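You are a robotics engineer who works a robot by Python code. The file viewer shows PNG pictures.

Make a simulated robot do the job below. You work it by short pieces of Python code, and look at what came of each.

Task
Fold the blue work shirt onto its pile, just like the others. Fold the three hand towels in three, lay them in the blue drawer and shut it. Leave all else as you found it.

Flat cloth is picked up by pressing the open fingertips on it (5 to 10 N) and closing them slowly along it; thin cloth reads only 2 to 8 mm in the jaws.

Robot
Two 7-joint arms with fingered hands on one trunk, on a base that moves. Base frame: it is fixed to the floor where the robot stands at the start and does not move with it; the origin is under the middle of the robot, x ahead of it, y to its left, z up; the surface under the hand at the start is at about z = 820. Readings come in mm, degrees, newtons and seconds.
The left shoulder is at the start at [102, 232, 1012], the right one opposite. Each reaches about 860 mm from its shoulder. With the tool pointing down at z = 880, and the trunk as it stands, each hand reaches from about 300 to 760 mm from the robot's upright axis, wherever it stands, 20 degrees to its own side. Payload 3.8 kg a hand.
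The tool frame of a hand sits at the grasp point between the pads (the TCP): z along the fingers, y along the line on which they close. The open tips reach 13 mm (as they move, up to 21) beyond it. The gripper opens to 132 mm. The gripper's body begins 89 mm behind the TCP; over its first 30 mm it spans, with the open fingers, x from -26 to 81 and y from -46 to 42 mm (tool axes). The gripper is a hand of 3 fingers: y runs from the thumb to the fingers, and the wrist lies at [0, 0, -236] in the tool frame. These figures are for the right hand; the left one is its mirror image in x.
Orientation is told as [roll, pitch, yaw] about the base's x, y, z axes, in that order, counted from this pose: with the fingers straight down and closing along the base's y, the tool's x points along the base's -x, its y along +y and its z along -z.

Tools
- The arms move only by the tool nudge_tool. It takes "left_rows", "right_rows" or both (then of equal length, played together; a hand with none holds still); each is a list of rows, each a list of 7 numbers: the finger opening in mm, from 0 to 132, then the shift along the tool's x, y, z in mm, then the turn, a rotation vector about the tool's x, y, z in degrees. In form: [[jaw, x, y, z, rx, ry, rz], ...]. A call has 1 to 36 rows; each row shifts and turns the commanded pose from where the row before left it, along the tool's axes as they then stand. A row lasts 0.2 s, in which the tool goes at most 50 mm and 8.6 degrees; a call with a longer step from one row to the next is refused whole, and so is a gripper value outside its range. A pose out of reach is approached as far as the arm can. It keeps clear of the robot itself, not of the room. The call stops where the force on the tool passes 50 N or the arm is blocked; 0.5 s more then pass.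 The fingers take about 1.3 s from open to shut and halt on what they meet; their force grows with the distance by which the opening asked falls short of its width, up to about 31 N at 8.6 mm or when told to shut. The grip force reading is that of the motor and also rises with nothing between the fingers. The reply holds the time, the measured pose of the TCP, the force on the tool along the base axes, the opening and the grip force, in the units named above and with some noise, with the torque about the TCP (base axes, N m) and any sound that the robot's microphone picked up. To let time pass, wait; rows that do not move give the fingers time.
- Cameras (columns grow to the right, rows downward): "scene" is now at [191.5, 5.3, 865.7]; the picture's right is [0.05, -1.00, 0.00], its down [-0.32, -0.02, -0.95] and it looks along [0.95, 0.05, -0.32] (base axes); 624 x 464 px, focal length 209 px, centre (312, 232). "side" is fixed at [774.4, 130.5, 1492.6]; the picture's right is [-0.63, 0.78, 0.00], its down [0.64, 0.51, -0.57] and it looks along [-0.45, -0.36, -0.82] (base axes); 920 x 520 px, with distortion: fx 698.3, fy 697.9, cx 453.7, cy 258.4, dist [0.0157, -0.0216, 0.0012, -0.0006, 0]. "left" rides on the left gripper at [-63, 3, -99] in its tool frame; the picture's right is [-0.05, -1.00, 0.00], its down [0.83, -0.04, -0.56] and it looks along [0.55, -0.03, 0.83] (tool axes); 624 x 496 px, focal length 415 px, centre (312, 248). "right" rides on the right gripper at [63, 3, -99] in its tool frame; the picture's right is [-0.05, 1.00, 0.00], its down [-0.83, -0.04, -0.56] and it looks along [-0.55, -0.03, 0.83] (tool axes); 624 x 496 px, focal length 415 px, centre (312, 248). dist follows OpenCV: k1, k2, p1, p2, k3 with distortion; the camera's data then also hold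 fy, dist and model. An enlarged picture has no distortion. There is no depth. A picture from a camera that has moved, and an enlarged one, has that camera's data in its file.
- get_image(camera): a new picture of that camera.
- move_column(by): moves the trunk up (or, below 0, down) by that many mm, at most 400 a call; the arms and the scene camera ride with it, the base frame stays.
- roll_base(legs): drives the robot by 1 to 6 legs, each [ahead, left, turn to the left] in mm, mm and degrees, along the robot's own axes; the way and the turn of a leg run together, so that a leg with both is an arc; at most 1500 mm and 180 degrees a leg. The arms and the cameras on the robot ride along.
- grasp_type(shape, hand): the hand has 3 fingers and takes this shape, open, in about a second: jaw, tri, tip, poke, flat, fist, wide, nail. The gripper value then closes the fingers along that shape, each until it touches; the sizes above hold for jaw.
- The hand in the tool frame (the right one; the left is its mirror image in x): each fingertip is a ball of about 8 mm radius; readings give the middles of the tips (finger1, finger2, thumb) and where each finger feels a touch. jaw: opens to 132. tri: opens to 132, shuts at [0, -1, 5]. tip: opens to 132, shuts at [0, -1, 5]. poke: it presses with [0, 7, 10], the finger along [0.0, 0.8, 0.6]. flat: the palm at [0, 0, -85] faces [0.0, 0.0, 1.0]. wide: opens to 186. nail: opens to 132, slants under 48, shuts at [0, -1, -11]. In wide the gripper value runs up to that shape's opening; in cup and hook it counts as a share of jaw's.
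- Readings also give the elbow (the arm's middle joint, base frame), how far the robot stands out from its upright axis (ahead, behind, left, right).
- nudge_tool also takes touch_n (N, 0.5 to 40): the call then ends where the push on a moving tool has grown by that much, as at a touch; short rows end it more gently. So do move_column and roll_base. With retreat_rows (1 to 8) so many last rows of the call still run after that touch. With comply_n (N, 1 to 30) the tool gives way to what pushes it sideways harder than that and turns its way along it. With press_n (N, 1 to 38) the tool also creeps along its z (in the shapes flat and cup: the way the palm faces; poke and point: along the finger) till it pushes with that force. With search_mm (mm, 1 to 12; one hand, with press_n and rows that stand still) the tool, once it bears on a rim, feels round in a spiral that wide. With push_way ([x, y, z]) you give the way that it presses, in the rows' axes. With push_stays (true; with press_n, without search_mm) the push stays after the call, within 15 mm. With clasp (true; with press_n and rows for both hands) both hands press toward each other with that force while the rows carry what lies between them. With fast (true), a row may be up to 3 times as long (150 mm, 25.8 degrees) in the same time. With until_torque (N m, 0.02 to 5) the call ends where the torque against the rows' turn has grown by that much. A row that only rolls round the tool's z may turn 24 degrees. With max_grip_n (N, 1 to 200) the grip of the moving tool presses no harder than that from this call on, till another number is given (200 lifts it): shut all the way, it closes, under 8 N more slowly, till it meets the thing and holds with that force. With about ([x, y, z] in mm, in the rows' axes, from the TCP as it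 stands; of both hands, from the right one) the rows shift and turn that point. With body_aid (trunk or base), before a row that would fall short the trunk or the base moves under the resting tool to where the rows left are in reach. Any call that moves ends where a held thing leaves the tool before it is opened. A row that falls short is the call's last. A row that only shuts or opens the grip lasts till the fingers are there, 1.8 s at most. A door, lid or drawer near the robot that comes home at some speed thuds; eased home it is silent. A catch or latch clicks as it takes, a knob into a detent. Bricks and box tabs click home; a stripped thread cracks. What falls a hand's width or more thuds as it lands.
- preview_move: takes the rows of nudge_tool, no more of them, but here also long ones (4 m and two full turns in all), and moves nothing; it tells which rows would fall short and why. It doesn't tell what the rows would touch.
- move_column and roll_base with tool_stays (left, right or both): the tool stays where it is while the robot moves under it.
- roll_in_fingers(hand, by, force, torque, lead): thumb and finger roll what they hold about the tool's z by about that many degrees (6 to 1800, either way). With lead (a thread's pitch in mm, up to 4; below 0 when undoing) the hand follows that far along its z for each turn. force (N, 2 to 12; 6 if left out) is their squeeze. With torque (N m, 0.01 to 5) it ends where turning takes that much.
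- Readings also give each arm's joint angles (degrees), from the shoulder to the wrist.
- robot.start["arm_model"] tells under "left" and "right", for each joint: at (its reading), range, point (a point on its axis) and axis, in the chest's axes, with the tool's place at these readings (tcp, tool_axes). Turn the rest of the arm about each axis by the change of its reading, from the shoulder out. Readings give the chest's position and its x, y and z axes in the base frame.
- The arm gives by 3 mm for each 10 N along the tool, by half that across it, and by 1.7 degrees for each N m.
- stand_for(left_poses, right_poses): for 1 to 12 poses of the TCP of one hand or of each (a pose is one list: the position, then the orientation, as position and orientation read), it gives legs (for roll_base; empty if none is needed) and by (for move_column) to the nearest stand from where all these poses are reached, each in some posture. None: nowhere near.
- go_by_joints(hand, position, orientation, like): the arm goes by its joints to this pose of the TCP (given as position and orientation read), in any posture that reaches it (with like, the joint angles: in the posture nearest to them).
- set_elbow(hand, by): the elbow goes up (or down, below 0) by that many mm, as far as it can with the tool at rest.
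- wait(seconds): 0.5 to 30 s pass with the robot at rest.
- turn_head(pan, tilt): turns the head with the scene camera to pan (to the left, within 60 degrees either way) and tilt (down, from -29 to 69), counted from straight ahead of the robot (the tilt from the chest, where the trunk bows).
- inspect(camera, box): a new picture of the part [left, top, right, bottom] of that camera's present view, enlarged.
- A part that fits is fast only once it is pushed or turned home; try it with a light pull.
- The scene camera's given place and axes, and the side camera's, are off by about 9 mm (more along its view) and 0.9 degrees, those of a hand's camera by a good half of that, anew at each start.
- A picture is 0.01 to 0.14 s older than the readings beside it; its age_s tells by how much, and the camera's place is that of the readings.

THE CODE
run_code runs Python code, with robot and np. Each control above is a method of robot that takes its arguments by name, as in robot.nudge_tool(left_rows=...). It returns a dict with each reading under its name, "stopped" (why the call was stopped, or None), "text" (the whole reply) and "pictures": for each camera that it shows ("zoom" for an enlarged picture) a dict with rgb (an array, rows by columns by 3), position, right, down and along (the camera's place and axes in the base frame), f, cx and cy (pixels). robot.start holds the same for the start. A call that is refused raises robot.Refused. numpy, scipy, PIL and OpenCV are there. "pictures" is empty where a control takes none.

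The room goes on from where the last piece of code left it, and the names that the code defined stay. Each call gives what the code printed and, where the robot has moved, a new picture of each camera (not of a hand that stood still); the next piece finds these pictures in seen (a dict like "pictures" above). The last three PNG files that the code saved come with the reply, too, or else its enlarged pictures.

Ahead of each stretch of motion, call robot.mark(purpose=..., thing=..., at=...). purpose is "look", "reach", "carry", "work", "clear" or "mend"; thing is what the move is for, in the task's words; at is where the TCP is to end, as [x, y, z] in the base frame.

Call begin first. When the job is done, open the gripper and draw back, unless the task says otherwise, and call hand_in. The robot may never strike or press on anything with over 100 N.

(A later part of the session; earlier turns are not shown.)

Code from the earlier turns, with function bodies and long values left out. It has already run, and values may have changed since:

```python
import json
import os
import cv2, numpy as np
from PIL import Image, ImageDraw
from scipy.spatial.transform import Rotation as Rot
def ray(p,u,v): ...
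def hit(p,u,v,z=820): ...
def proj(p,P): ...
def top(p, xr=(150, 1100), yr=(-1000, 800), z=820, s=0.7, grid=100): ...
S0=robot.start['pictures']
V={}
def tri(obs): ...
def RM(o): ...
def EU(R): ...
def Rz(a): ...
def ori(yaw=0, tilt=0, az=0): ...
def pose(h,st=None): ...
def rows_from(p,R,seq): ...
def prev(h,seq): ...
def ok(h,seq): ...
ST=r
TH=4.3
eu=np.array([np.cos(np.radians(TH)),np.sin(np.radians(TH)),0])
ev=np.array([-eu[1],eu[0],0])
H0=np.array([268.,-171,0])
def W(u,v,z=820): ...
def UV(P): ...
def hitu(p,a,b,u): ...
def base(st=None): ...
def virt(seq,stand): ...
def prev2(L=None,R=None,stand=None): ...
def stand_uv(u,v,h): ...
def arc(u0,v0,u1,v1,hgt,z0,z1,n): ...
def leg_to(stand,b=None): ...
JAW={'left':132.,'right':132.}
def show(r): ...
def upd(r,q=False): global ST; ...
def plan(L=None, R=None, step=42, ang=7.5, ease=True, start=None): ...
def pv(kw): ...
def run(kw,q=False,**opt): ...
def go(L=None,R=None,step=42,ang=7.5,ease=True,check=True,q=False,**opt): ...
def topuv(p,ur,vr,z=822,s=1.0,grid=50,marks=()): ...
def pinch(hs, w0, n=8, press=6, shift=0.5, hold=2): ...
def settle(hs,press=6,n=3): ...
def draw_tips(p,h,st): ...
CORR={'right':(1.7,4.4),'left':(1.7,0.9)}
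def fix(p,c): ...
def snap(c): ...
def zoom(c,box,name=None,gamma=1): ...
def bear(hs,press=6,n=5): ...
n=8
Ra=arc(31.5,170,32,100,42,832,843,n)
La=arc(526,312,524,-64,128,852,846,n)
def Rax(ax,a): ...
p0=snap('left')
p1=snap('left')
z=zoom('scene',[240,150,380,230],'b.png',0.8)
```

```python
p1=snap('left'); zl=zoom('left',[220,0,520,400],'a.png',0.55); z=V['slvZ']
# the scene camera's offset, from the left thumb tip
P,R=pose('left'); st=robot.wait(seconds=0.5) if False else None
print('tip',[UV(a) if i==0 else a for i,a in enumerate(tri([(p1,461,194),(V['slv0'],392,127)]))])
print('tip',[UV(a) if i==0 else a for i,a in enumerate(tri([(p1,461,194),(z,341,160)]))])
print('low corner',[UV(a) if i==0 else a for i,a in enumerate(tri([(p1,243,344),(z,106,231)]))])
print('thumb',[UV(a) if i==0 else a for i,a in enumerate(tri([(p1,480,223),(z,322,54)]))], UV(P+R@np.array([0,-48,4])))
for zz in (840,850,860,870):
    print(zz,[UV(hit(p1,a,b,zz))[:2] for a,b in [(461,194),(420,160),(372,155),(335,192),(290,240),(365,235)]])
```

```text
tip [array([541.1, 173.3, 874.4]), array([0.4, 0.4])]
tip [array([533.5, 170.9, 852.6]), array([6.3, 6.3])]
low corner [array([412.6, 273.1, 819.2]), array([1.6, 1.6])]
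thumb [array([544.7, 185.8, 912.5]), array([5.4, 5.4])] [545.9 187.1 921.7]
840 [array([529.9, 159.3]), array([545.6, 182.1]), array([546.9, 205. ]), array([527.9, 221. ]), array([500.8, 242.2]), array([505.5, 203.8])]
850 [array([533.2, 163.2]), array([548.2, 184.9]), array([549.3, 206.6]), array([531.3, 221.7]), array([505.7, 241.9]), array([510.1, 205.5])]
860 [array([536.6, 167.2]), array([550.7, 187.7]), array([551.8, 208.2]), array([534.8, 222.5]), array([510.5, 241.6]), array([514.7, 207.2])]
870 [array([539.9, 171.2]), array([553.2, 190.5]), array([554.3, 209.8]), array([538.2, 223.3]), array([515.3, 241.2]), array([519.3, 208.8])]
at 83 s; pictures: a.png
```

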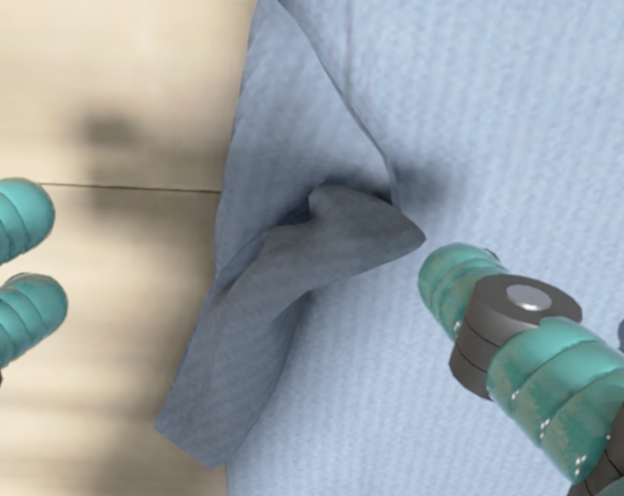

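```python
robot.mark(purpose="mend",thing="blue work shirt",at=list(W(541,190,851)))
Rl=ori(TH,7,TH)
go(L=[(W(542,195,890),Rl,76),(W(541,190,851),Rl,72)],step=22,q=True)
r=upd(robot.nudge_tool(left_rows=[[float(j),0,0,0,0,0,0] for j in (60,48,36,24,12,0,0,0)])); JAW['left']=0.
print(r['left_fingertips'])
z=zoom('scene',[240,150,380,230],'b.png',0.8)
```

```text
left uv [542.6 189.  851.7] xyz [794.9, 58.2, 851.7] o [0.1, -6.7, 4.3] F [-0.4, -0.6, -0.6] open 10.9 g 30.9
right uv [ 32.  151.  870.4] xyz [288.6, -18.0, 870.4] o [3.6, 5.2, 4.0] F [-0.4, -0.3, 0.2] open 12.4 g 31.3
t 87.3 base [43.5, -126.8, -8.2] stopped None ["left joints allow a turn about the tool's z of: [110.0, -230.0]"]
[[-11.8, 7.1, 1.6], [11.9, 9.8, 3.5], [0.2, -1.7, -1.9]]
at 87 s; pictures: scene, left, side, b.png
```

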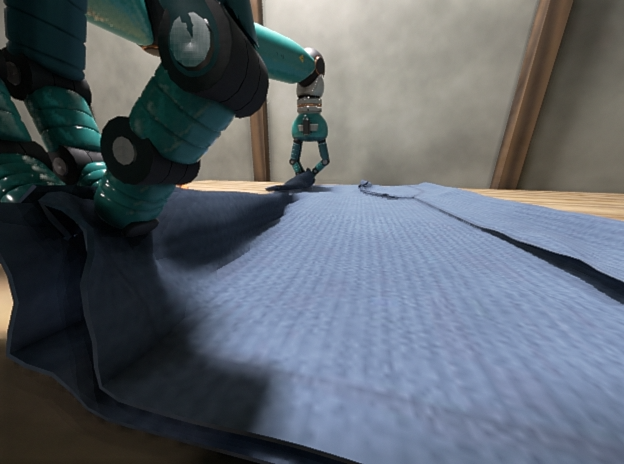

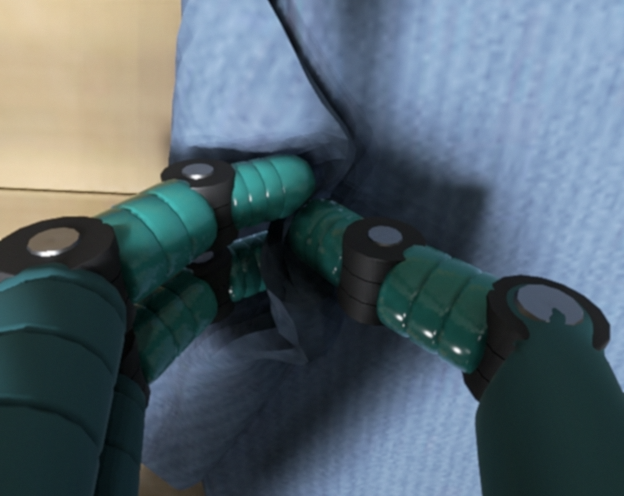

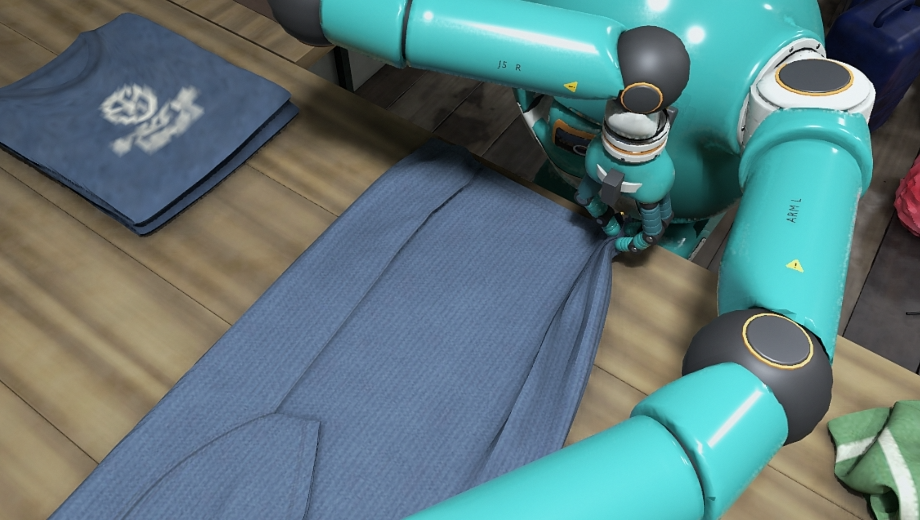

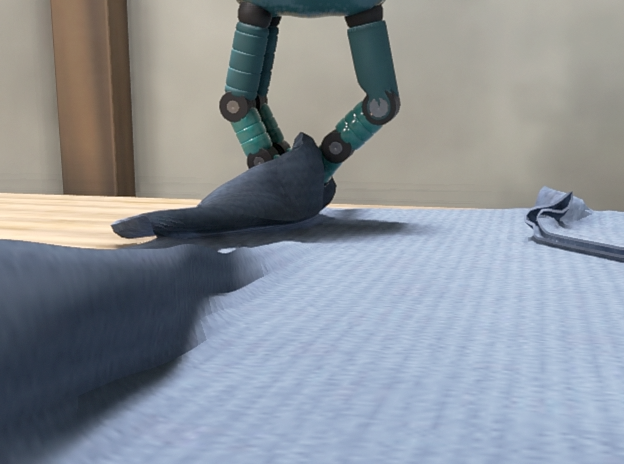

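```python
robot.mark(purpose="work",thing="blue work shirt",at=list(W(528,-55,850)))
def RRr(k): return Rax(ev,5+3*k)@ori(TH,3.5*(1-k),TH+90)
go(L=[(W(535,180,915),ori(TH,14,TH-15),0),(W(530,135,978),ori(TH,22,TH-20),0),(W(528,50,965),ori(TH,24,TH-25),0),(W(528,-20,905),ori(TH,22,TH-25),0),(W(528,-55,850),ori(TH,20,TH-25),0)],
   R=[(W(32,147,872),RRr(.1),0),(W(32,136,876),RRr(.4),0),(W(32,120,872),RRr(.7),0),(W(32,106,858),RRr(1),0),(W(32,100,845),RRr(1),0)],step=26)
topuv(snap('side'),(-60,620),(-300,400),z=824,s=1.3).save('a.png')
```

```text
left uv [527.3 -52.6 851. ] xyz [797.8, -183.9, 851.0] o [-9.1, -18.6, 5.5] F [-0.2, 1.3, -0.3] open 9.1 g 31.0
right uv [ 31.8 100.2 842.2] xyz [292.2, -68.7, 842.2] o [0.1, 7.8, 4.4] F [0.3, -0.5, 1.1] open 12.2 g 31.0
t 91.0 base [43.5, -126.8, -8.2] stopped None ["left joints allow a turn about the tool's z of: [130.0, -210.0]", "right joints allow a turn about the tool's z of: [170.0, -190.0]"]
at 91 s; pictures: scene, right, left, side, a.png
```

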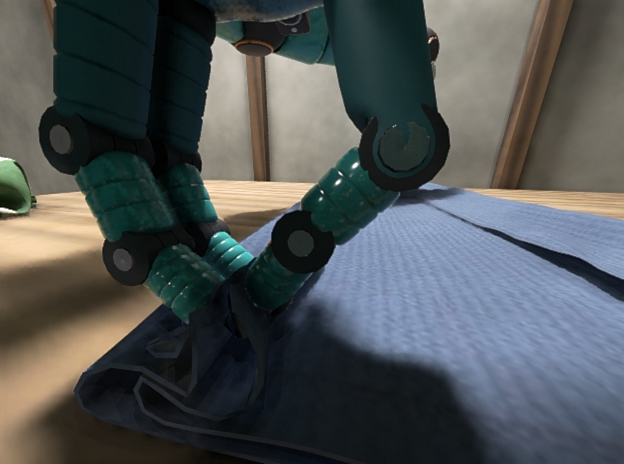

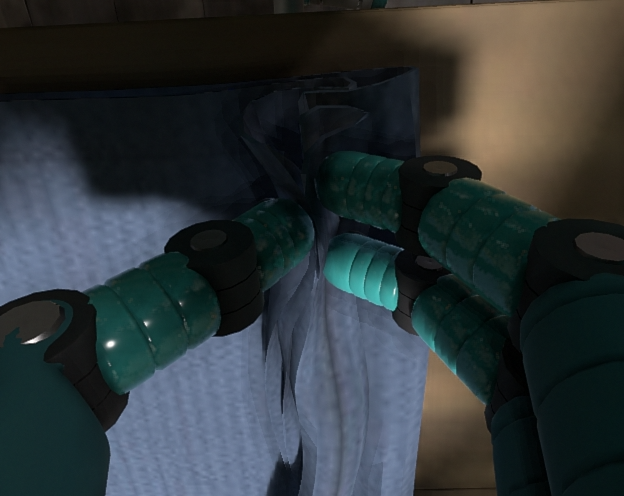

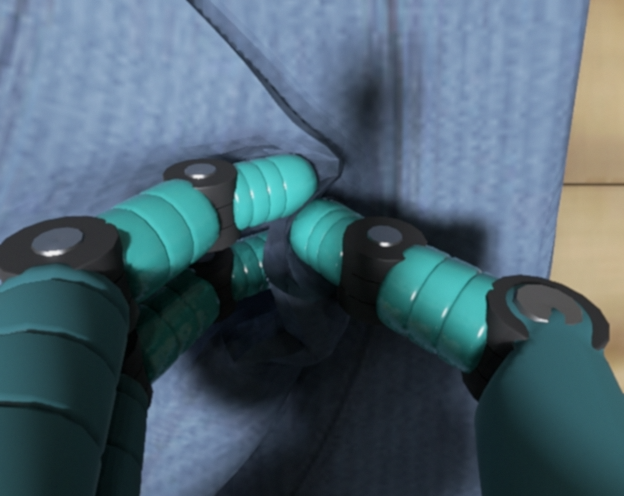

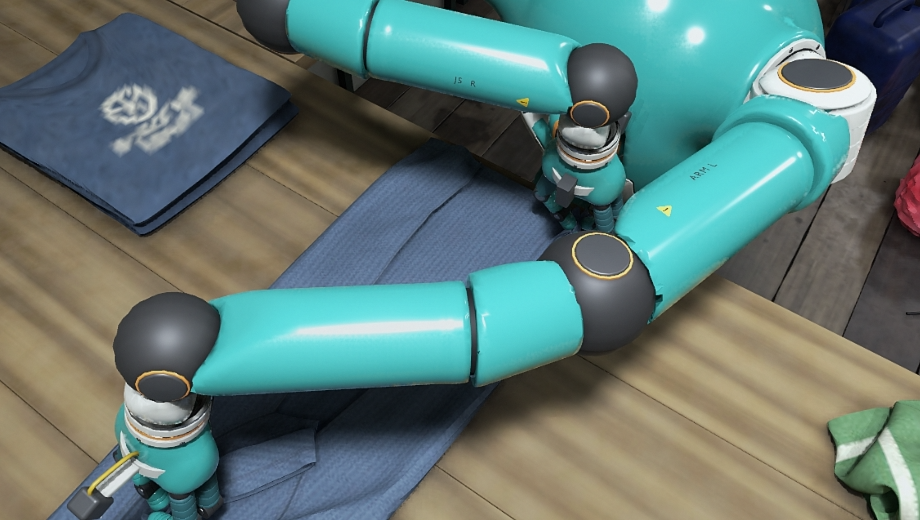

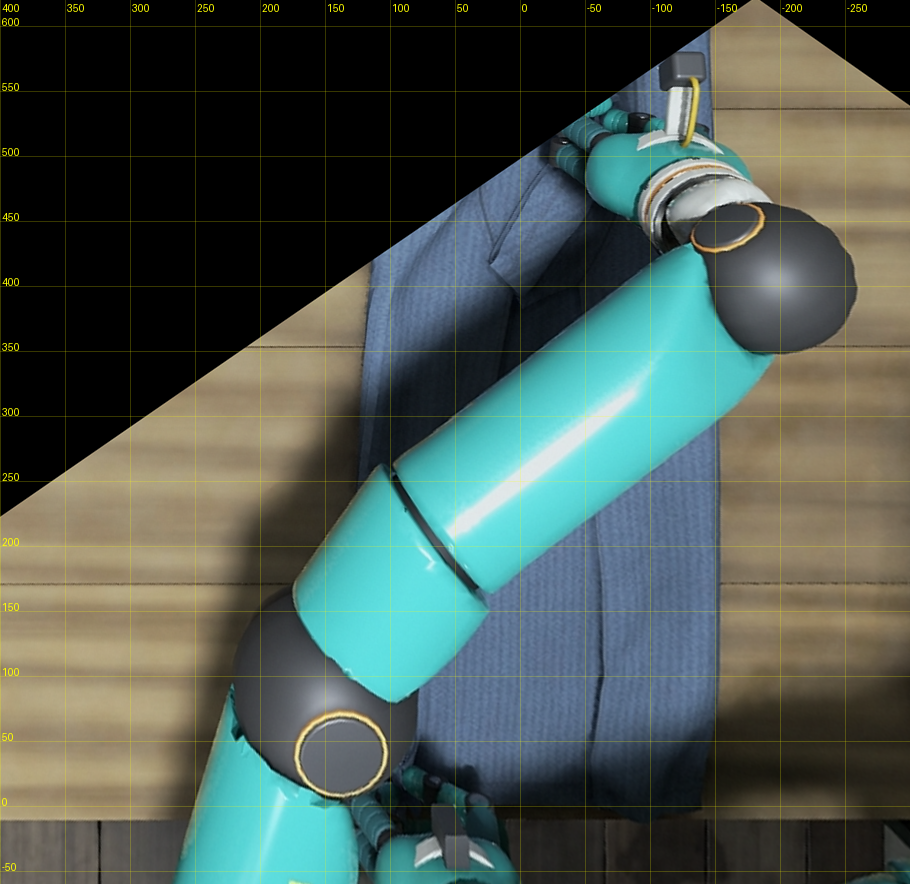

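```python
robot.mark(purpose="clear",thing="blue work shirt",at=list(W(150,-60,960)))
RR=pose('right')[1]
go(R=[(W(32,94,846),RR,24),(W(32,86,851),RR,45),(W(33,80,875),RR,48),(W(45,40,925),RR,55),(W(110,-60,975),ori(TH+10),90)],step=20)
pr=snap('right'); topuv(pr,(100,700),(-250,300),z=826,s=1.4).save('a.png')
topuv(snap('scene'),(0,720),(-250,300),z=826,s=1.2).save('b.png')
```

```text
left uv [527.4 -52.6 851.5] xyz [797.9, -183.9, 851.5] o [-9.1, -18.7, 5.5] F [-0.2, 0.1, -0.4] open 9.1 g 31.4
right uv [109.1 -58.9 977.2] xyz [381.2, -221.6, 977.2] o [0.3, 0.2, 14.1] F [0.2, 0.5, 0.0] open 87.5 g 0.1
t 94.2 base [43.5, -126.8, -8.2] stopped None ["right joints allow a turn about the tool's z of: [200.0, -160.0]"]
at 94 s; pictures: scene, right, side, a.png, b.png
```

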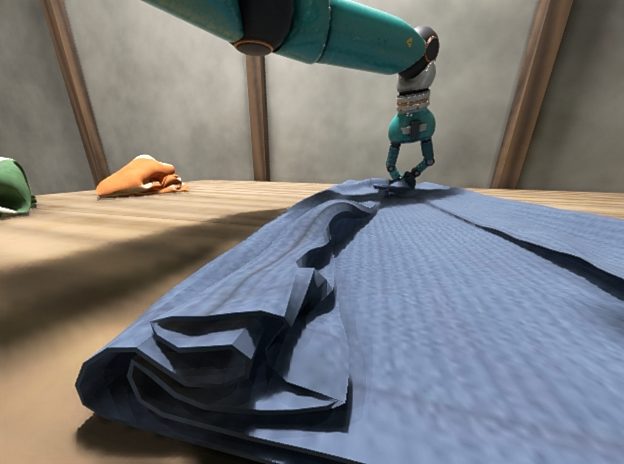

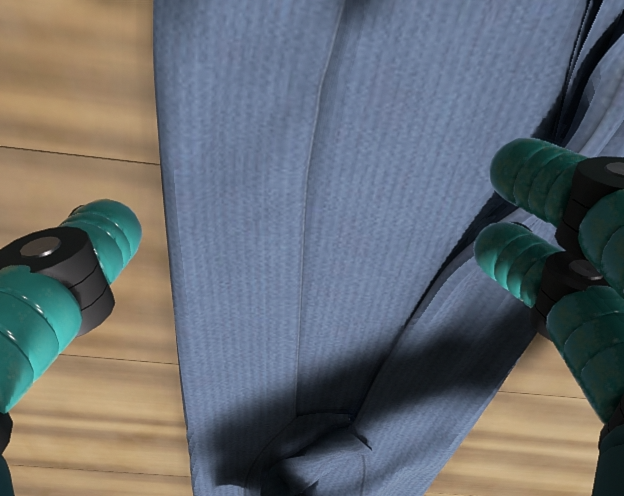

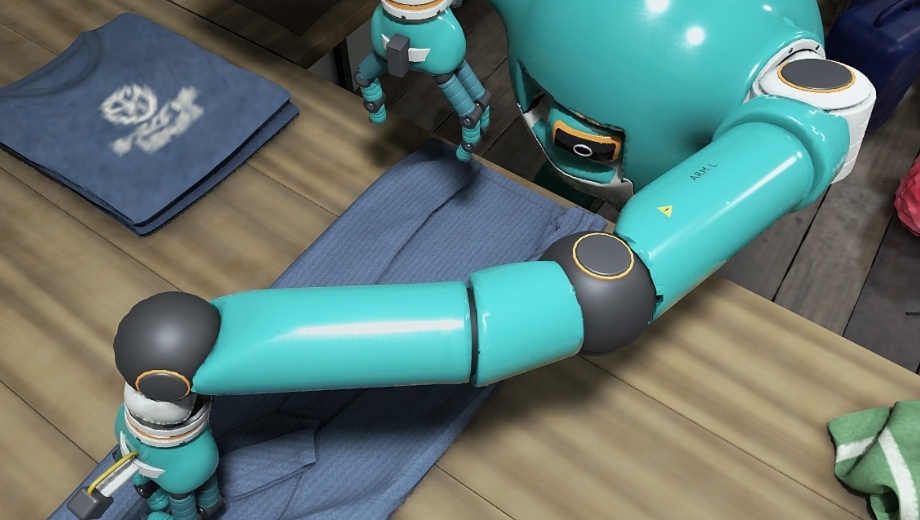

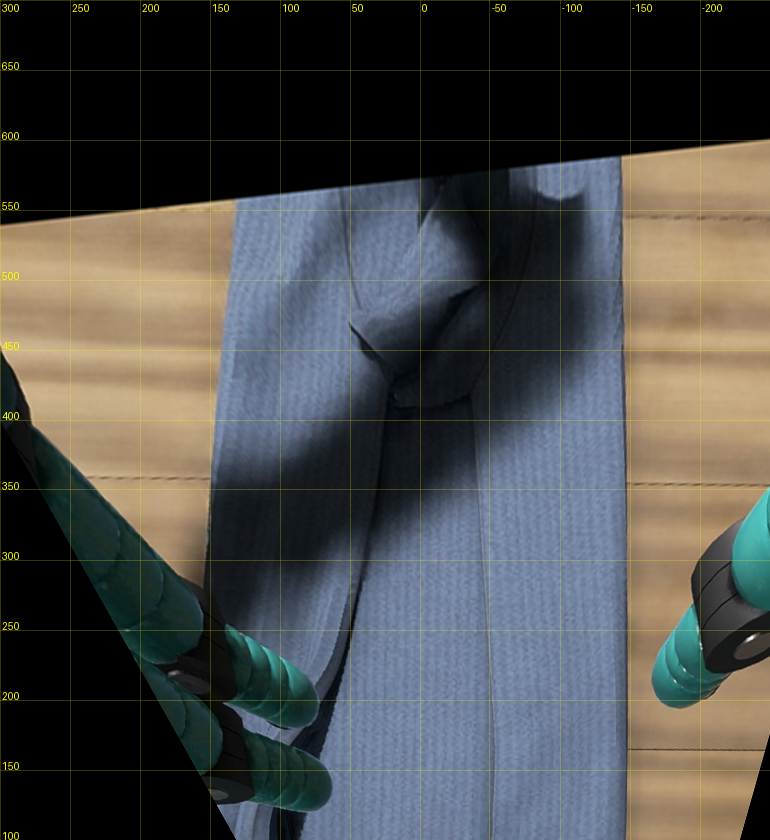

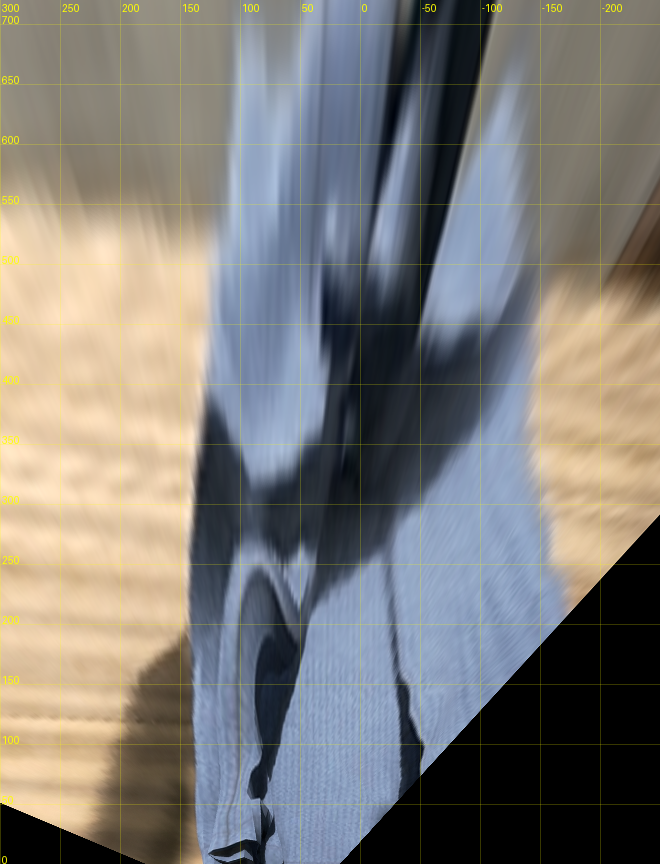

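```python
robot.mark(purpose="clear",thing="blue work shirt",at=list(W(470,110,960)))
RL=pose('left')[1]
go(L=[(W(527,-54,852),RL,20),(W(527,-60,857),RL,48),(W(525,-60,885),RL,60),(W(505,-10,950),ori(TH,20,TH-20),90),(W(480,60,985),ori(TH,15,TH),110)],
   R=[(W(112,-60,978),ori(TH+10),90),(W(120,-62,980),ori(TH+10),90),(W(135,-70,985),ori(TH+10,4,TH),95),(W(160,-90,1000),ori(TH+10,10,TH),105),(W(180,-110,1010),ori(TH+10,15,TH),110)],step=22)
topuv(snap('right'),(200,760),(-250,300),z=826,s=1.4).save('a.png')
topuv(snap('left'),(0,700),(-250,300),z=826,s=1.3).save('b.png')
zoom('scene',[260,140,480,260],'c.png',0.8)
```

```text
left uv [478.9  58.9 982.9] xyz [741.1, -76.4, 982.9] o [0.1, -14.9, 4.6] F [-0.3, -0.7, 0.9] open 104.6 g 0.1
right uv [ 180.4 -110.2 1009.1] xyz [456.2, -267.4, 1009.1] o [-2.8, -14.7, 15.0] F [-0.2, -0.3, 0.3] open 109.5 g 0.0
t 97.0 base [43.5, -126.8, -8.2] stopped None ["left joints allow a turn about the tool's z of: [130.0, -210.0]", "right joints allow a turn about the tool's z of: [200.0, -150.0]"]
at 97 s; pictures: scene, right, left, side, a.png, b.png, c.png
```

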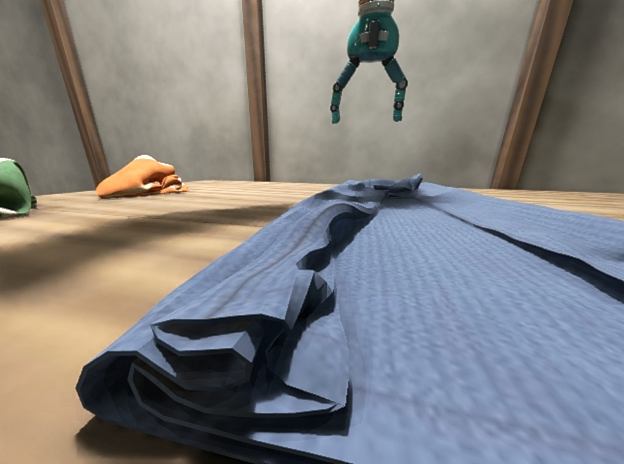

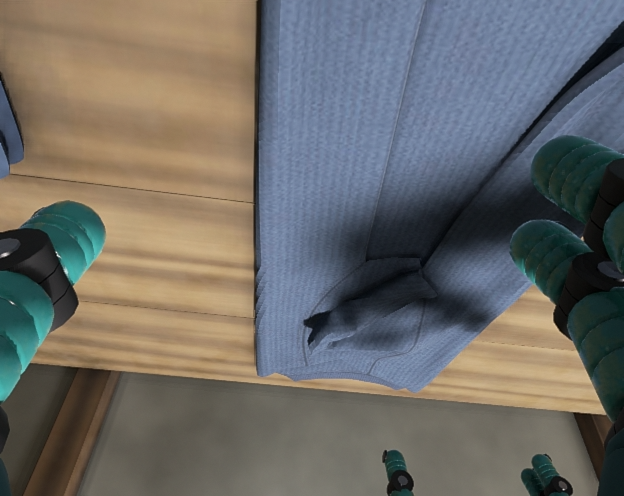

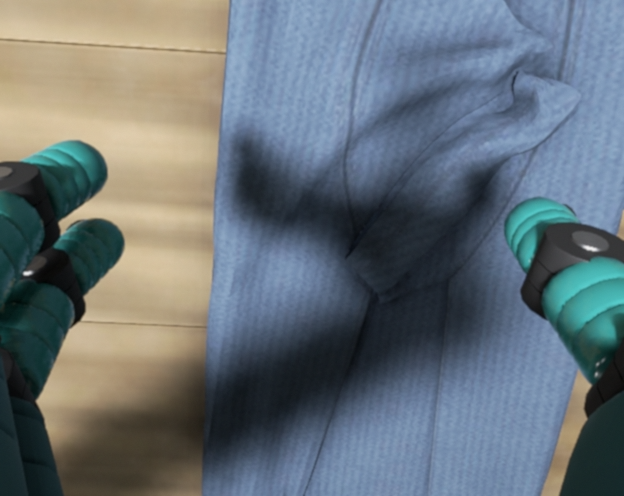

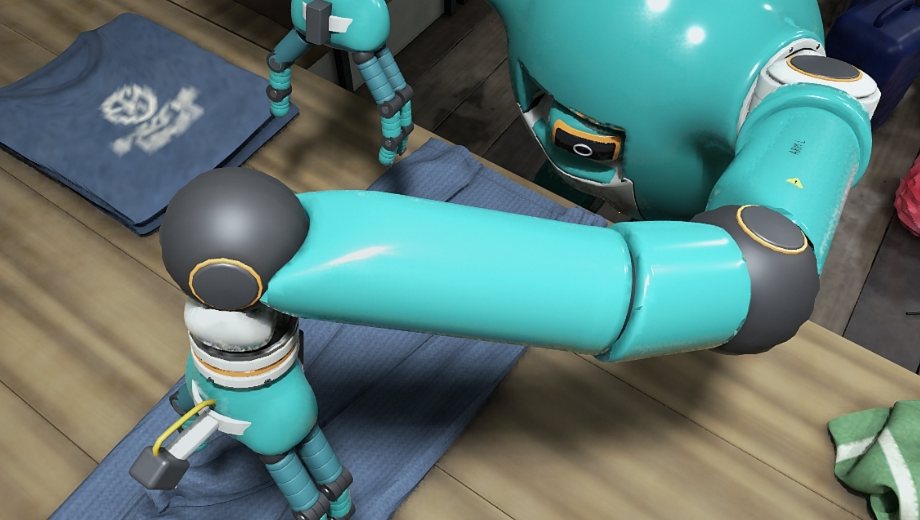

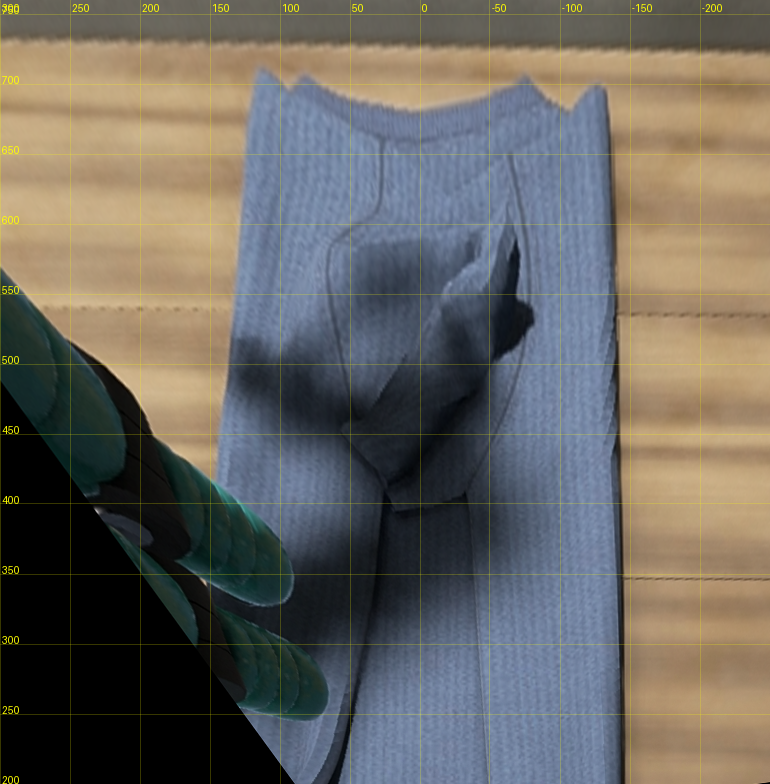

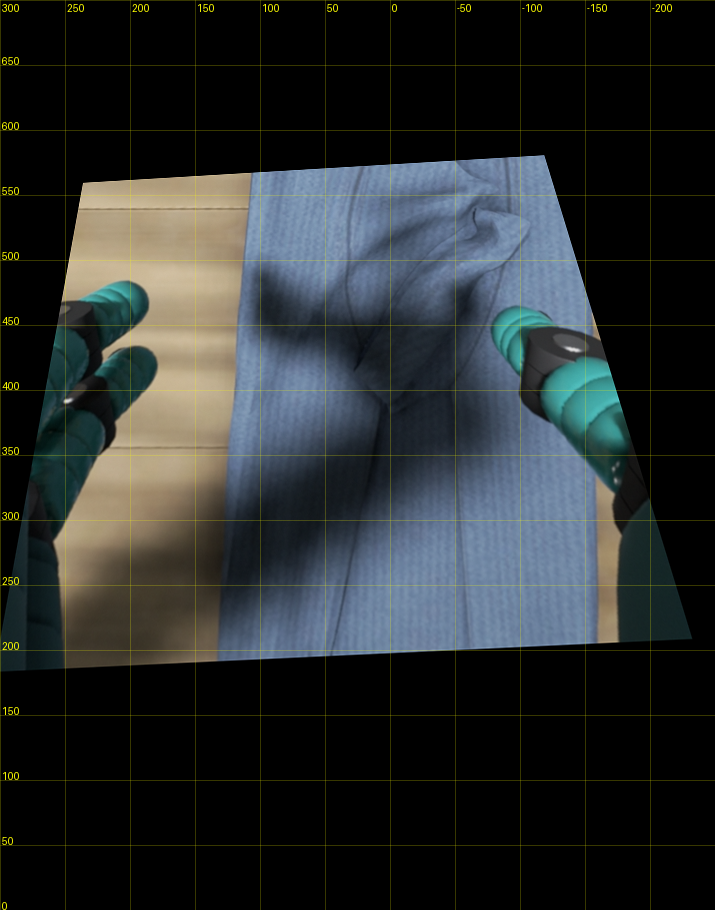

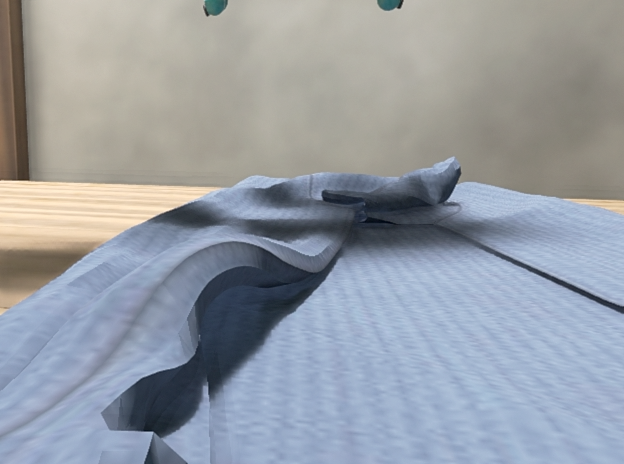

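```python
zl=zoom('left',[320,0,620,320],'a.png',0.6); zr=zoom('right',[270,230,470,400],'b.png',0.55); zs=zoom('scene',[340,160,440,215],'c.png',0.7)
pl=snap('left'); pr=snap('right'); V['m_l']=pl; V['m_r']=pr; V['m_s']=snap('side'); V['m_c']=snap('scene')
print(ST['left_fingertips'])
```

```text
[[-12.3, 61.9, 6.5], [11.9, 61.9, 6.1], [-0.3, -63.6, 4.1]]
at 97 s; pictures: a.png, b.png, c.png
```

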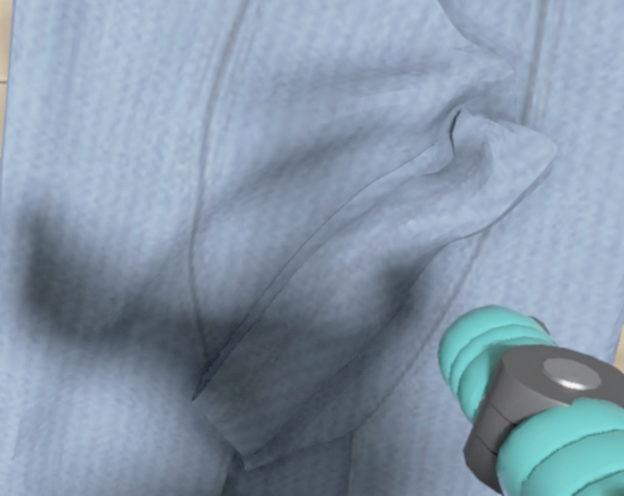

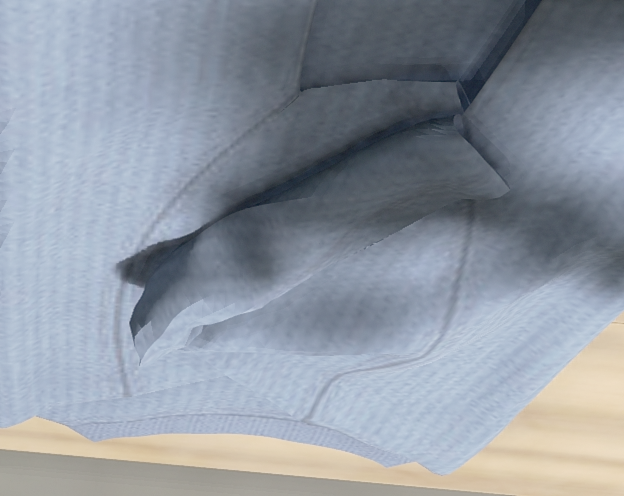

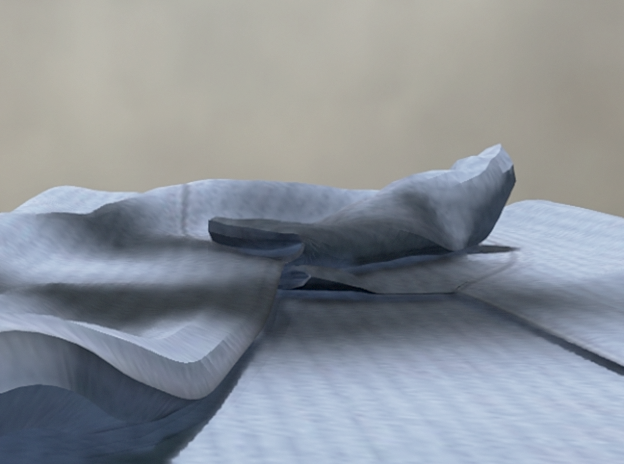

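```python
def T(*obs):
    X,e=tri(list(obs)); return UV(X),e
print('tip',T((zl,557,150),(zr,140,362)),T((zl,557,150),(zs,499,145)))
print('cuff notch',T((zl,459,112),(zr,205,328)))
print('low corner',T((zl,193,400),(zr,509,190)),T((zl,193,400),(zs,210,220)))
print('armpit R',T((zl,352,430),(zr,300,91)), UV(hit(V['m_s'],274,411,826)))
print('sleeve fold at armpit L',T((zl,247,468),(zr,458,116)))
print('table seam', UV(hit(pl,200,326,820)),UV(hit(pr,200,196,820)),UV(hit(V['m_s'],480,492,820)))
```

```text
tip (array([523.9, -73.7, 875. ]), array([3.4, 3.4])) (array([527.2, -81.5, 856.6]), array([6.3, 6.3]))
cuff notch (array([534.7, -48.3, 852.8]), array([5., 5.]))
low corner (array([421.5,  35.7, 851.1]), array([6., 6.])) (array([418.1,  31.8, 833.6]), array([3.6, 3.6]))
armpit R (array([405.1, -38.3, 832.3]), array([5.6, 5.6])) [401.3 -44.1 826. ]
sleeve fold at armpit L (array([390.7,   9.1, 847. ]), array([5.4, 5.4]))
table seam [352.9 131.1 820. ] [ 352.3 -192.1  820. ] [349.5 170.6 820. ]
at 97 s; pictures: none, as the robot has not moved
```

```python
fs=sorted(os.listdir('pics')); print(len(fs)); print(fs[:40])
im=Image.open('pics/'+[f for f in fs if f.endswith('.png')][5]); print(im.info)
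```

```text
420
['000_left.json', '000_left.png', '000_right.json', '000_right.png', '000_scene.json', '000_scene.png', '000_side.json', '000_side.png', '001_left.json', '001_left.png', '001_right.json', '001_right.png', '001_scene.json', '001_scene.png', '001_side.json', '001_side.png', '003_scene.json', '003_scene.png', '004_left.json', '004_left.png', '004_right.json', '004_right.png', '004_scene.json', '004_scene.png', '004_side.json', '004_side.png', '006_scene.json', '006_scene.png', '008_scene.json', '008_scene.png', '009_left.json', '009_left.png', '009_right.json', '009_right.png', '009_scene.json', '009_scene.png', '009_side.json', '009_side.png', '010_zoom.json', '010_zoom.png']
{}
at 97 s; pictures: none, as the robot has not moved
```

```python
def tips_w(h,st):
    P,R=pose(h,st); return [P+R@np.array(t) for t in st[h+'_fingertips']]
def crop_at(p,X,half=22,k=7):
    q=proj(p,X); im=Image.fromarray(p['rgb']).crop((int(q[0])-half,int(q[1])-half,int(q[0])+half,int(q[1])+half)).resize((2*half*k,2*half*k),Image.LANCZOS)
    d=ImageDraw.Draw(im); cx=(q[0]-int(q[0])+half+0.5)*k; cy=(q[1]-int(q[1])+half+0.5)*k; r=8*p['f']/q[2]*k
    d.ellipse([cx-r,cy-r,cx+r,cy+r],outline=(255,0,0)); d.text((2,2),'%.1f %.1f'%(q[0],q[1]),fill=(255,255,0)); return im
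items=[(S0['side'],X) for X in tips_w('right',robot.start)+tips_w('left',robot.start)]+[(V['m_s'],X) for X in tips_w('right',ST)]+[(V['m_c'],X) for X in tips_w('left',ST)[1:]]+[(S0['scene'],tips_w('left',robot.start)[2])]
sheet=Image.new('RGB',(308*4,308*3))
for i,(p,X) in enumerate(items): sheet.paste(crop_at(p,X),(308*(i%4),308*(i//4)))
sheet.save('a.png')
for f in fs:
    if f.endswith('.json') and ('left' in f or 'right' in f):
        j=json.load(open('pics/'+f)); 
        if f<'060': print(f,np.round(j['position']))
```

```text
000_left.json [ 608.  127. 1130.]
000_right.json [ 307. -292. 1019.]
001_left.json [ 608.  127. 1130.]
001_right.json [ 307. -292. 1019.]
004_left.json [ 609.  126. 1310.]
004_right.json [ 308. -291. 1197.]
009_left.json [ 607.  126. 1311.]
009_right.json [ 306. -292. 1199.]
020_left.json [ 607.  126. 1311.]
020_right.json [ 306. -292. 1199.]
023_left.json [ 607.  126. 1143.]
023_right.json [ 305. -291. 1029.]
026_left.json [ 607.  126. 1143.]
026_right.json [ 305. -291. 1029.]
at 97 s; pictures: a.png
```

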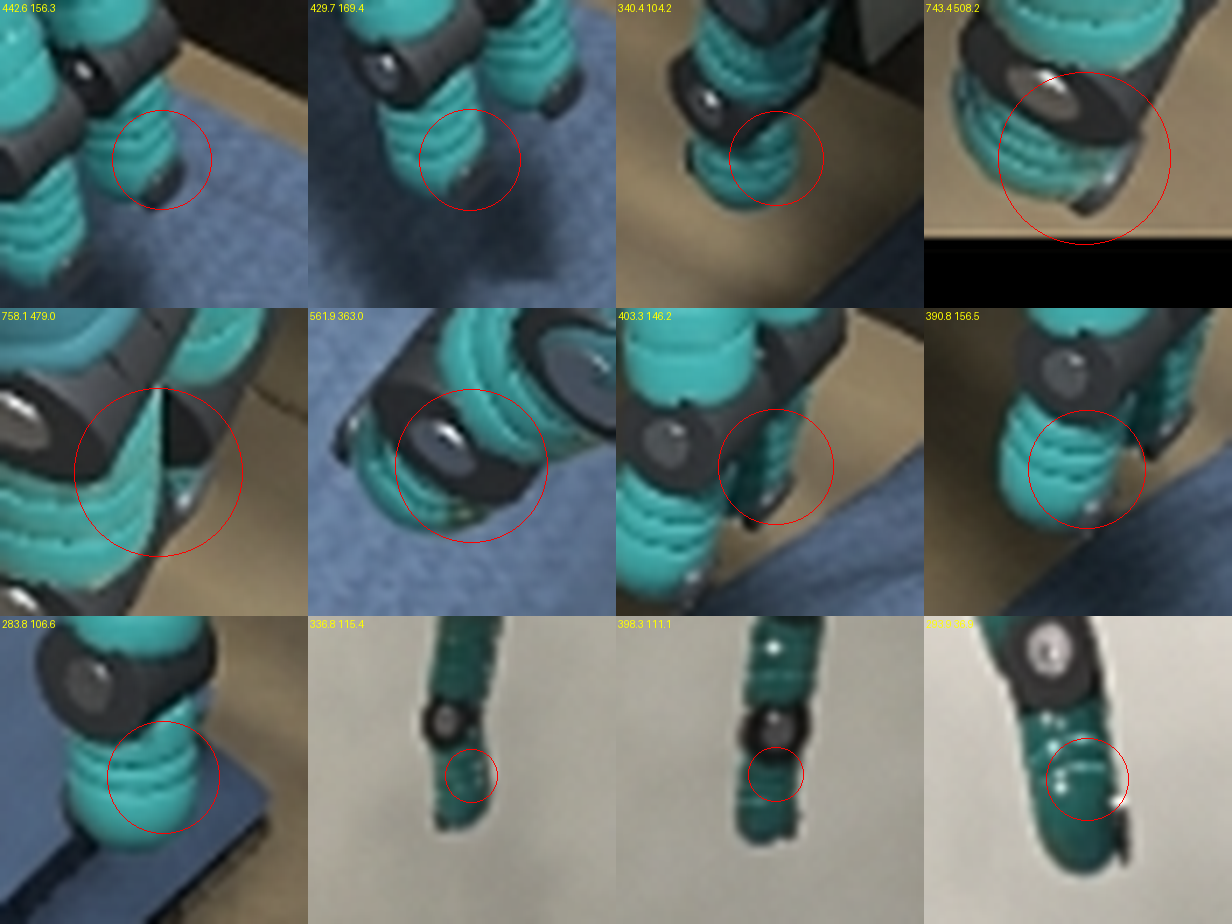

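```python
from scipy.optimize import least_squares
def load(f):
    j=json.load(open('pics/'+f+'.json')); j['rgb']=np.array(Image.open('pics/'+f+'.png').convert('RGB'))
    for k in ('position','right','down','along'): j[k]=np.array(j[k],float)
    return j
def find(cam,pos):
    best=min((f[:-5] for f in fs if f.endswith(cam+'.json')),key=lambda f:np.linalg.norm(np.array(json.load(open('pics/'+f+'.json'))['position'])-pos))
    return load(best)
def unfix(p,c):
    p=dict(p)
    if p.pop('fixed',None): p['position']=p['position']-CORR[c][0]*np.array(p['right'])-CORR[c][1]*np.array(p['down'])
    return p
def appl(p,x):
    B=np.stack([p['right'],p['down'],p['along']],1); q=dict(p); q['position']=np.array(p['position'])+B@x[:3]
    B=B@Rot.from_rotvec(x[3:],degrees=True).as_matrix(); q['right'],q['down'],q['along']=B.T; return q
def camat(P,o,h): return np.array(P)+RM(o)@np.array([63 if h=='right' else -63,3,-99])
Dr=find('right',camat([822.4,-476.6,868.9],[-0.1,-2,4.3],'right')); Dl=find('left',camat([303.6,-380.3,869.6],[0,0,4.5],'left'))
ml,mr=unfix(V['m_l'],'left'),unfix(V['m_r'],'right'); U=V['up']
pts={'hemL':[('side',S0['side'],700,279),('left',S0['left'],338,364),('left',U['left'],332,266),('scene',S0['scene'],83,326),('scene',V['L'],363,430)],
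'hemR':[('side',S0['side'],366,108),('scene',V['R'],397,242),('left',Dl,393,224)],
'apR':[('side',S0['side'],126,322),('right',U['right'],252,345),('scene',V['R'],259,183),('scene',U['scene'],480,281)],
'slR':[('side',S0['side'],112,289),('right',U['right'],211,337),('scene',V['R'],274.5,181),('scene',U['scene'],501,282),('right',S0['right'],167,486)],
'stR':[('right',U['right'],178,408),('scene',U['scene'],492,259),('scene',V['R'],267,165),('right',Dr,207,154)],
'apL':[('scene',U['scene'],276,279),('scene',V['L'],466,227)],
'stL':[('scene',U['scene'],237,257),('scene',V['L'],421,193)],
'ap2':[('left',ml,447,281),('right',mr,367,259),('side',V['m_s'],274,411)]}
known=[]
sideoff=[(-4.3,0),(-5,-1.6),(-4.5,.3),(-5.5,-6.5),None,(-5.5,-1.8),(-4.5,0),(-4.2,.3),(-4.3,2),(-1.5,4),(-1.8,6),(-1.5,7.7)]
for k,((p,X),o) in enumerate(zip(items,sideoff)):
    if o: q=proj(p,X); known.append(('side' if k<9 else 'scene',p,X,q[0]+o[0],q[1]+o[1],1.5))
for h,px in (('right',[(607,163),(579,245),(37,233)]),('left',[(31,168),(58,244),(573,227)])):
    for X,(a,b) in zip(tips_w(h,robot.start),px): known.append((h,S0[h],X,a,b,3.5))
for h,p,px in (('right',mr,[(561,165),(537,247),(77,229)]),('left',ml,[(77,170),(97,246),(532,225)])):
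    for X,(a,b) in zip(tips_w(h,ST),px): known.append((h,p,X,a,b,3.5))
known.append(('right',mr,tips_w('left',ST)[2],393,459,2.5))
# seams, found automatically
def seam_pts(p,u0,vs):
    g=cv2.GaussianBlur(p['rgb'].astype(np.float32),(0,0),0.7); out=[]
    for v in vs:
        a=proj(p,W(u0,v,820)); b=proj(p,W(u0,v+5,820))
        if a[2]<50: continue
        t=(b-a)[:2]; t/=np.linalg.norm(t); n=np.array([-t[1],t[0]]); rng=max(6,14*p['f']/a[2])
        s=np.arange(-rng,rng,0.25); k=np.arange(-6,7)
        xy=a[:2]+s[:,None,None]*n+k[None,:,None]*t
        if xy[...,0].min()<1 or xy[...,1].min()<1 or xy[...,0].max()>g.shape[1]-2 or xy[...,1].max()>g.shape[0]-2: continue
        c=cv2.remap(g,xy[...,0].astype(np.float32),xy[...,1].astype(np.float32),cv2.INTER_LINEAR)
        if (c[...,0]<c[...,2]*1.15).any(): continue
        m=c.mean((1,2)); d=(m[:-16]+m[16:])/2-m[8:-8]; i=d.argmax()
        if d[i]/m.mean()>0.07: out.append(a[:2]+s[i+8]*n)
    return out
lines=[]
allp=[('side',S0['side']),('side',V['m_s']),('left',S0['left']),('left',U['left']),('right',S0['right']),('right',U['right']),('right',Dr),('left',ml),('right',mr),('scene',U['scene']),('scene',V['L']),('scene',V['R'])]
for f in fs:
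    if f.endswith('.json') and ('left' in f or 'right' in f) and f>'060' and hash(f)%3==0: allp.append((f[4:-5],load(f[:-5])))
for c,p in allp:
    for k,u0 in enumerate((171,353,538)):
        for a in seam_pts(p,u0,np.arange(-700,650,35)): lines.append((c,p,k,a))
print(len(lines),{c:sum(l[0]==c for l in lines) for c in ('side','scene','left','right')})
cams=['side','scene','left','right']; names=list(pts)
x0=np.concatenate([np.zeros(24),np.concatenate([tri([o[1:] for o in pts[n]])[0][:2] for n in names]),[171,353,538,0]])
def res(x):
    C={c:x[6*i:6*i+6] for i,c in enumerate(cams)}; r=[]
    for c in cams:
        s=1 if c in('side','scene') else .55; r+=list(C[c][:3]/(s*np.array([6,6,9])))+list(C[c][3:]/(s*.7))
    for i,n in enumerate(names):
        X=np.array([*x[24+2*i:26+2*i],826 if n=='ap2' else 823])
        for c,p,a,b in pts[n]: q=proj(appl(p,C[c]),X); r+=[(q[0]-a)/(1.3+800*0.5/q[2]/1),(q[1]-b)/(1.3+400/q[2])]
    for c,p,X,a,b,s in known: q=proj(appl(p,C[c]),X); r+=[(q[0]-a)/s,(q[1]-b)/s]
    cache={}
    for c,p,k,a in lines:
        if id(p) not in cache: cache[id(p)]=appl(p,C[c])
        d=hit(cache[id(p)],a[0],a[1],820)-H0; r.append((d@eu-x[-4+k]-x[-1]*(d@ev)/1000)/3)
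    return np.array(r)
sol=least_squares(res,x0,loss='soft_l1'); CAL={c:sol.x[6*i:6*i+6] for i,c in enumerate(cams)}
for c in cams: print(c,CAL[c].round(2))
print(sol.x[-4:].round(1),np.sqrt((sol.fun**2).mean())); print({n:UV([*sol.x[24+2*i:26+2*i],823])[:2] for i,n in enumerate(names)})
print(np.round(sol.fun[24:24+2*27+2*len(known)],1))
```

```text
177 {'side': 29, 'scene': 25, 'left': 62, 'right': 61}
side [ 0.57  1.94 -4.08  0.11  0.3   0.34]
scene [  3.91 -11.75  -2.46  -0.47  -0.28   0.75]
left [ 0.15  2.38  4.64  0.03 -0.08  0.39]
right [ 1.150e+00  1.660e+00  1.171e+01  1.500e-01 -2.900e-01  1.000e-02]
[167.8 351.1 535.8   6.2] 1.6272159415936163
{'hemL': array([ -0.7, 252.1]), 'hemR': array([  -4. , -243.9]), 'apR': array([ 412.8, -248.9]), 'slR': array([ 393.2, -296. ]), 'stR': array([ 526.5, -380.7]), 'apL': array([401.1, 250. ]), 'stL': array([518.9, 378.4]), 'ap2': array([399.9, -41.1])}
[ 0.9 -2.   0.4  0.6 -0.4  0.2  2.5  0.1 -0.2 -2.4 -0.5 -0.8  0.5 -1.9
 -0.7 -0.2  0.1 -0.1 -0.2 -0.1  0.5  0.3 -0.5 -4.2 -0.2  0.1 -0.1  0.
  0.9 -0.4  1.6 -2.9  1.1 -0.6 -0.2  0.4  0.3 -3.5  1.  -0.1  0.3 -0.1
  1.1  0.5 -0.4 -0.6  1.2  1.2 -0.6 -1.4 -0.5 -0.1 -1.9 -0.2  0.3  0.2
 -0.3  0.1  0.3  1.2 -0.   0.5 -0.4  0.4  0.5 -0.7 -0.1  0.2 -0.2 -0.
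  0.  -0.6 -0.5 -0.3 -0.3 -2.2 -1.8 -0.2  0.4  0.1  1.5  0.4  0.1  0.2
 -0.4  0.5  0.3  0.6  2.2  2.   1.1 -0.1 -0.5 -0.3 -3.3  0.2 -0.2 -1.5
  0.2 -1.   0.   0.7]
at 97 s; pictures: none, as the robot has not moved
```

```python
_oldCORR=dict(CORR)
zl0,zr0=unfix(zl,'left'),unfix(zr,'right')
def fix(p,c):
    if p.get('cal'): return p
    q=appl(p,CAL[c]); q['cal']=True; return q
zl2,zr2,zs2=fix(zl0,'left'),fix(zr0,'right'),fix(zs,'scene')
print('tip',T((zl2,557,150),(zr2,140,362)),T((zl2,557,150),(zs2,499,145)))
print('cuff notch',T((zl2,459,112),(zr2,205,328)))
print('low corner',T((zl2,193,400),(zr2,509,190)))
print('armpit R',T((zl2,352,430),(zr2,300,91)))
pr=fix(mr,'right'); pl=fix(ml,'left')
for a,b in [(258,376),(254,290),(256,100),(417,391),(528,284)]: print('right cam',UV(hit(pr,a,b,832)))
for a,b in [(230,10),(215,230),(203,480),(575,380),(545,490)]: print('left cam',UV(hit(pl,a,b,830)))
print('collar tips',UV(hit(pr,297,381,824)),UV(hit(pr,392,388,824)))
```

```text
tip (array([520.9, -76. , 868.3]), array([1.9, 1.9])) (array([522.5, -79.9, 859.5]), array([3.2, 3.2]))
cuff notch (array([532.2, -50.7, 845.8]), array([3.1, 3.1]))
low corner (array([419.7,  33.7, 845.7]), array([2., 2.]))
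armpit R (array([402.5, -39.7, 827.9]), array([2.3, 2.3]))
right cam [ 667.5 -133.4  832. ]
right cam [ 460.5 -142.3  832. ]
right cam [ 247.8 -144.5  832. ]
right cam [671.7  97.2 832. ]
right cam [404.5 123.5 832. ]
left cam [558.3 105.9 830. ]
left cam [430.3 117.3 830. ]
left cam [216.  132.3 830. ]
left cam [ 325.5 -149.7  830. ]
left cam [ 216.4 -152.4  830. ]
collar tips [691.1 -76.5 824. ] [686.9  65.  824. ]
at 97 s; pictures: none, as the robot has not moved
```

```python
robot.mark(purpose="mend",thing="blue work shirt",at=list(W(523,-70,858)))
Rl=ori(TH,21,TH-20)
go(L=[(W(505,-30,940),Rl,50),(W(517,-68,890),Rl,38),(W(523,-70,858),Rl,38)],step=28)
print(ST['left_fingertips'])
zoom('scene',[340,140,460,215],'a.png',0.7)
```

```text
left uv [522.  -70.6 857.2] xyz [793.8, -202.3, 857.2] o [-7.1, -19.5, 5.5] F [0.7, -0.7, 0.3] open 33.9 g 0.1
right uv [ 180.4 -110.1 1009.4] xyz [456.2, -267.3, 1009.4] o [-2.8, -14.6, 15.1] F [-0.1, -0.5, -0.3] open 109.5 g 0.0
t 99.1 base [43.5, -126.8, -8.2] stopped None ["left joints allow a turn about the tool's z of: [130.0, -210.0]"]
[[-12.3, 23.6, 4.0], [12.5, 22.5, 5.4], [0.3, -22.6, 2.6]]
at 99 s; pictures: scene, left, side, a.png
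```

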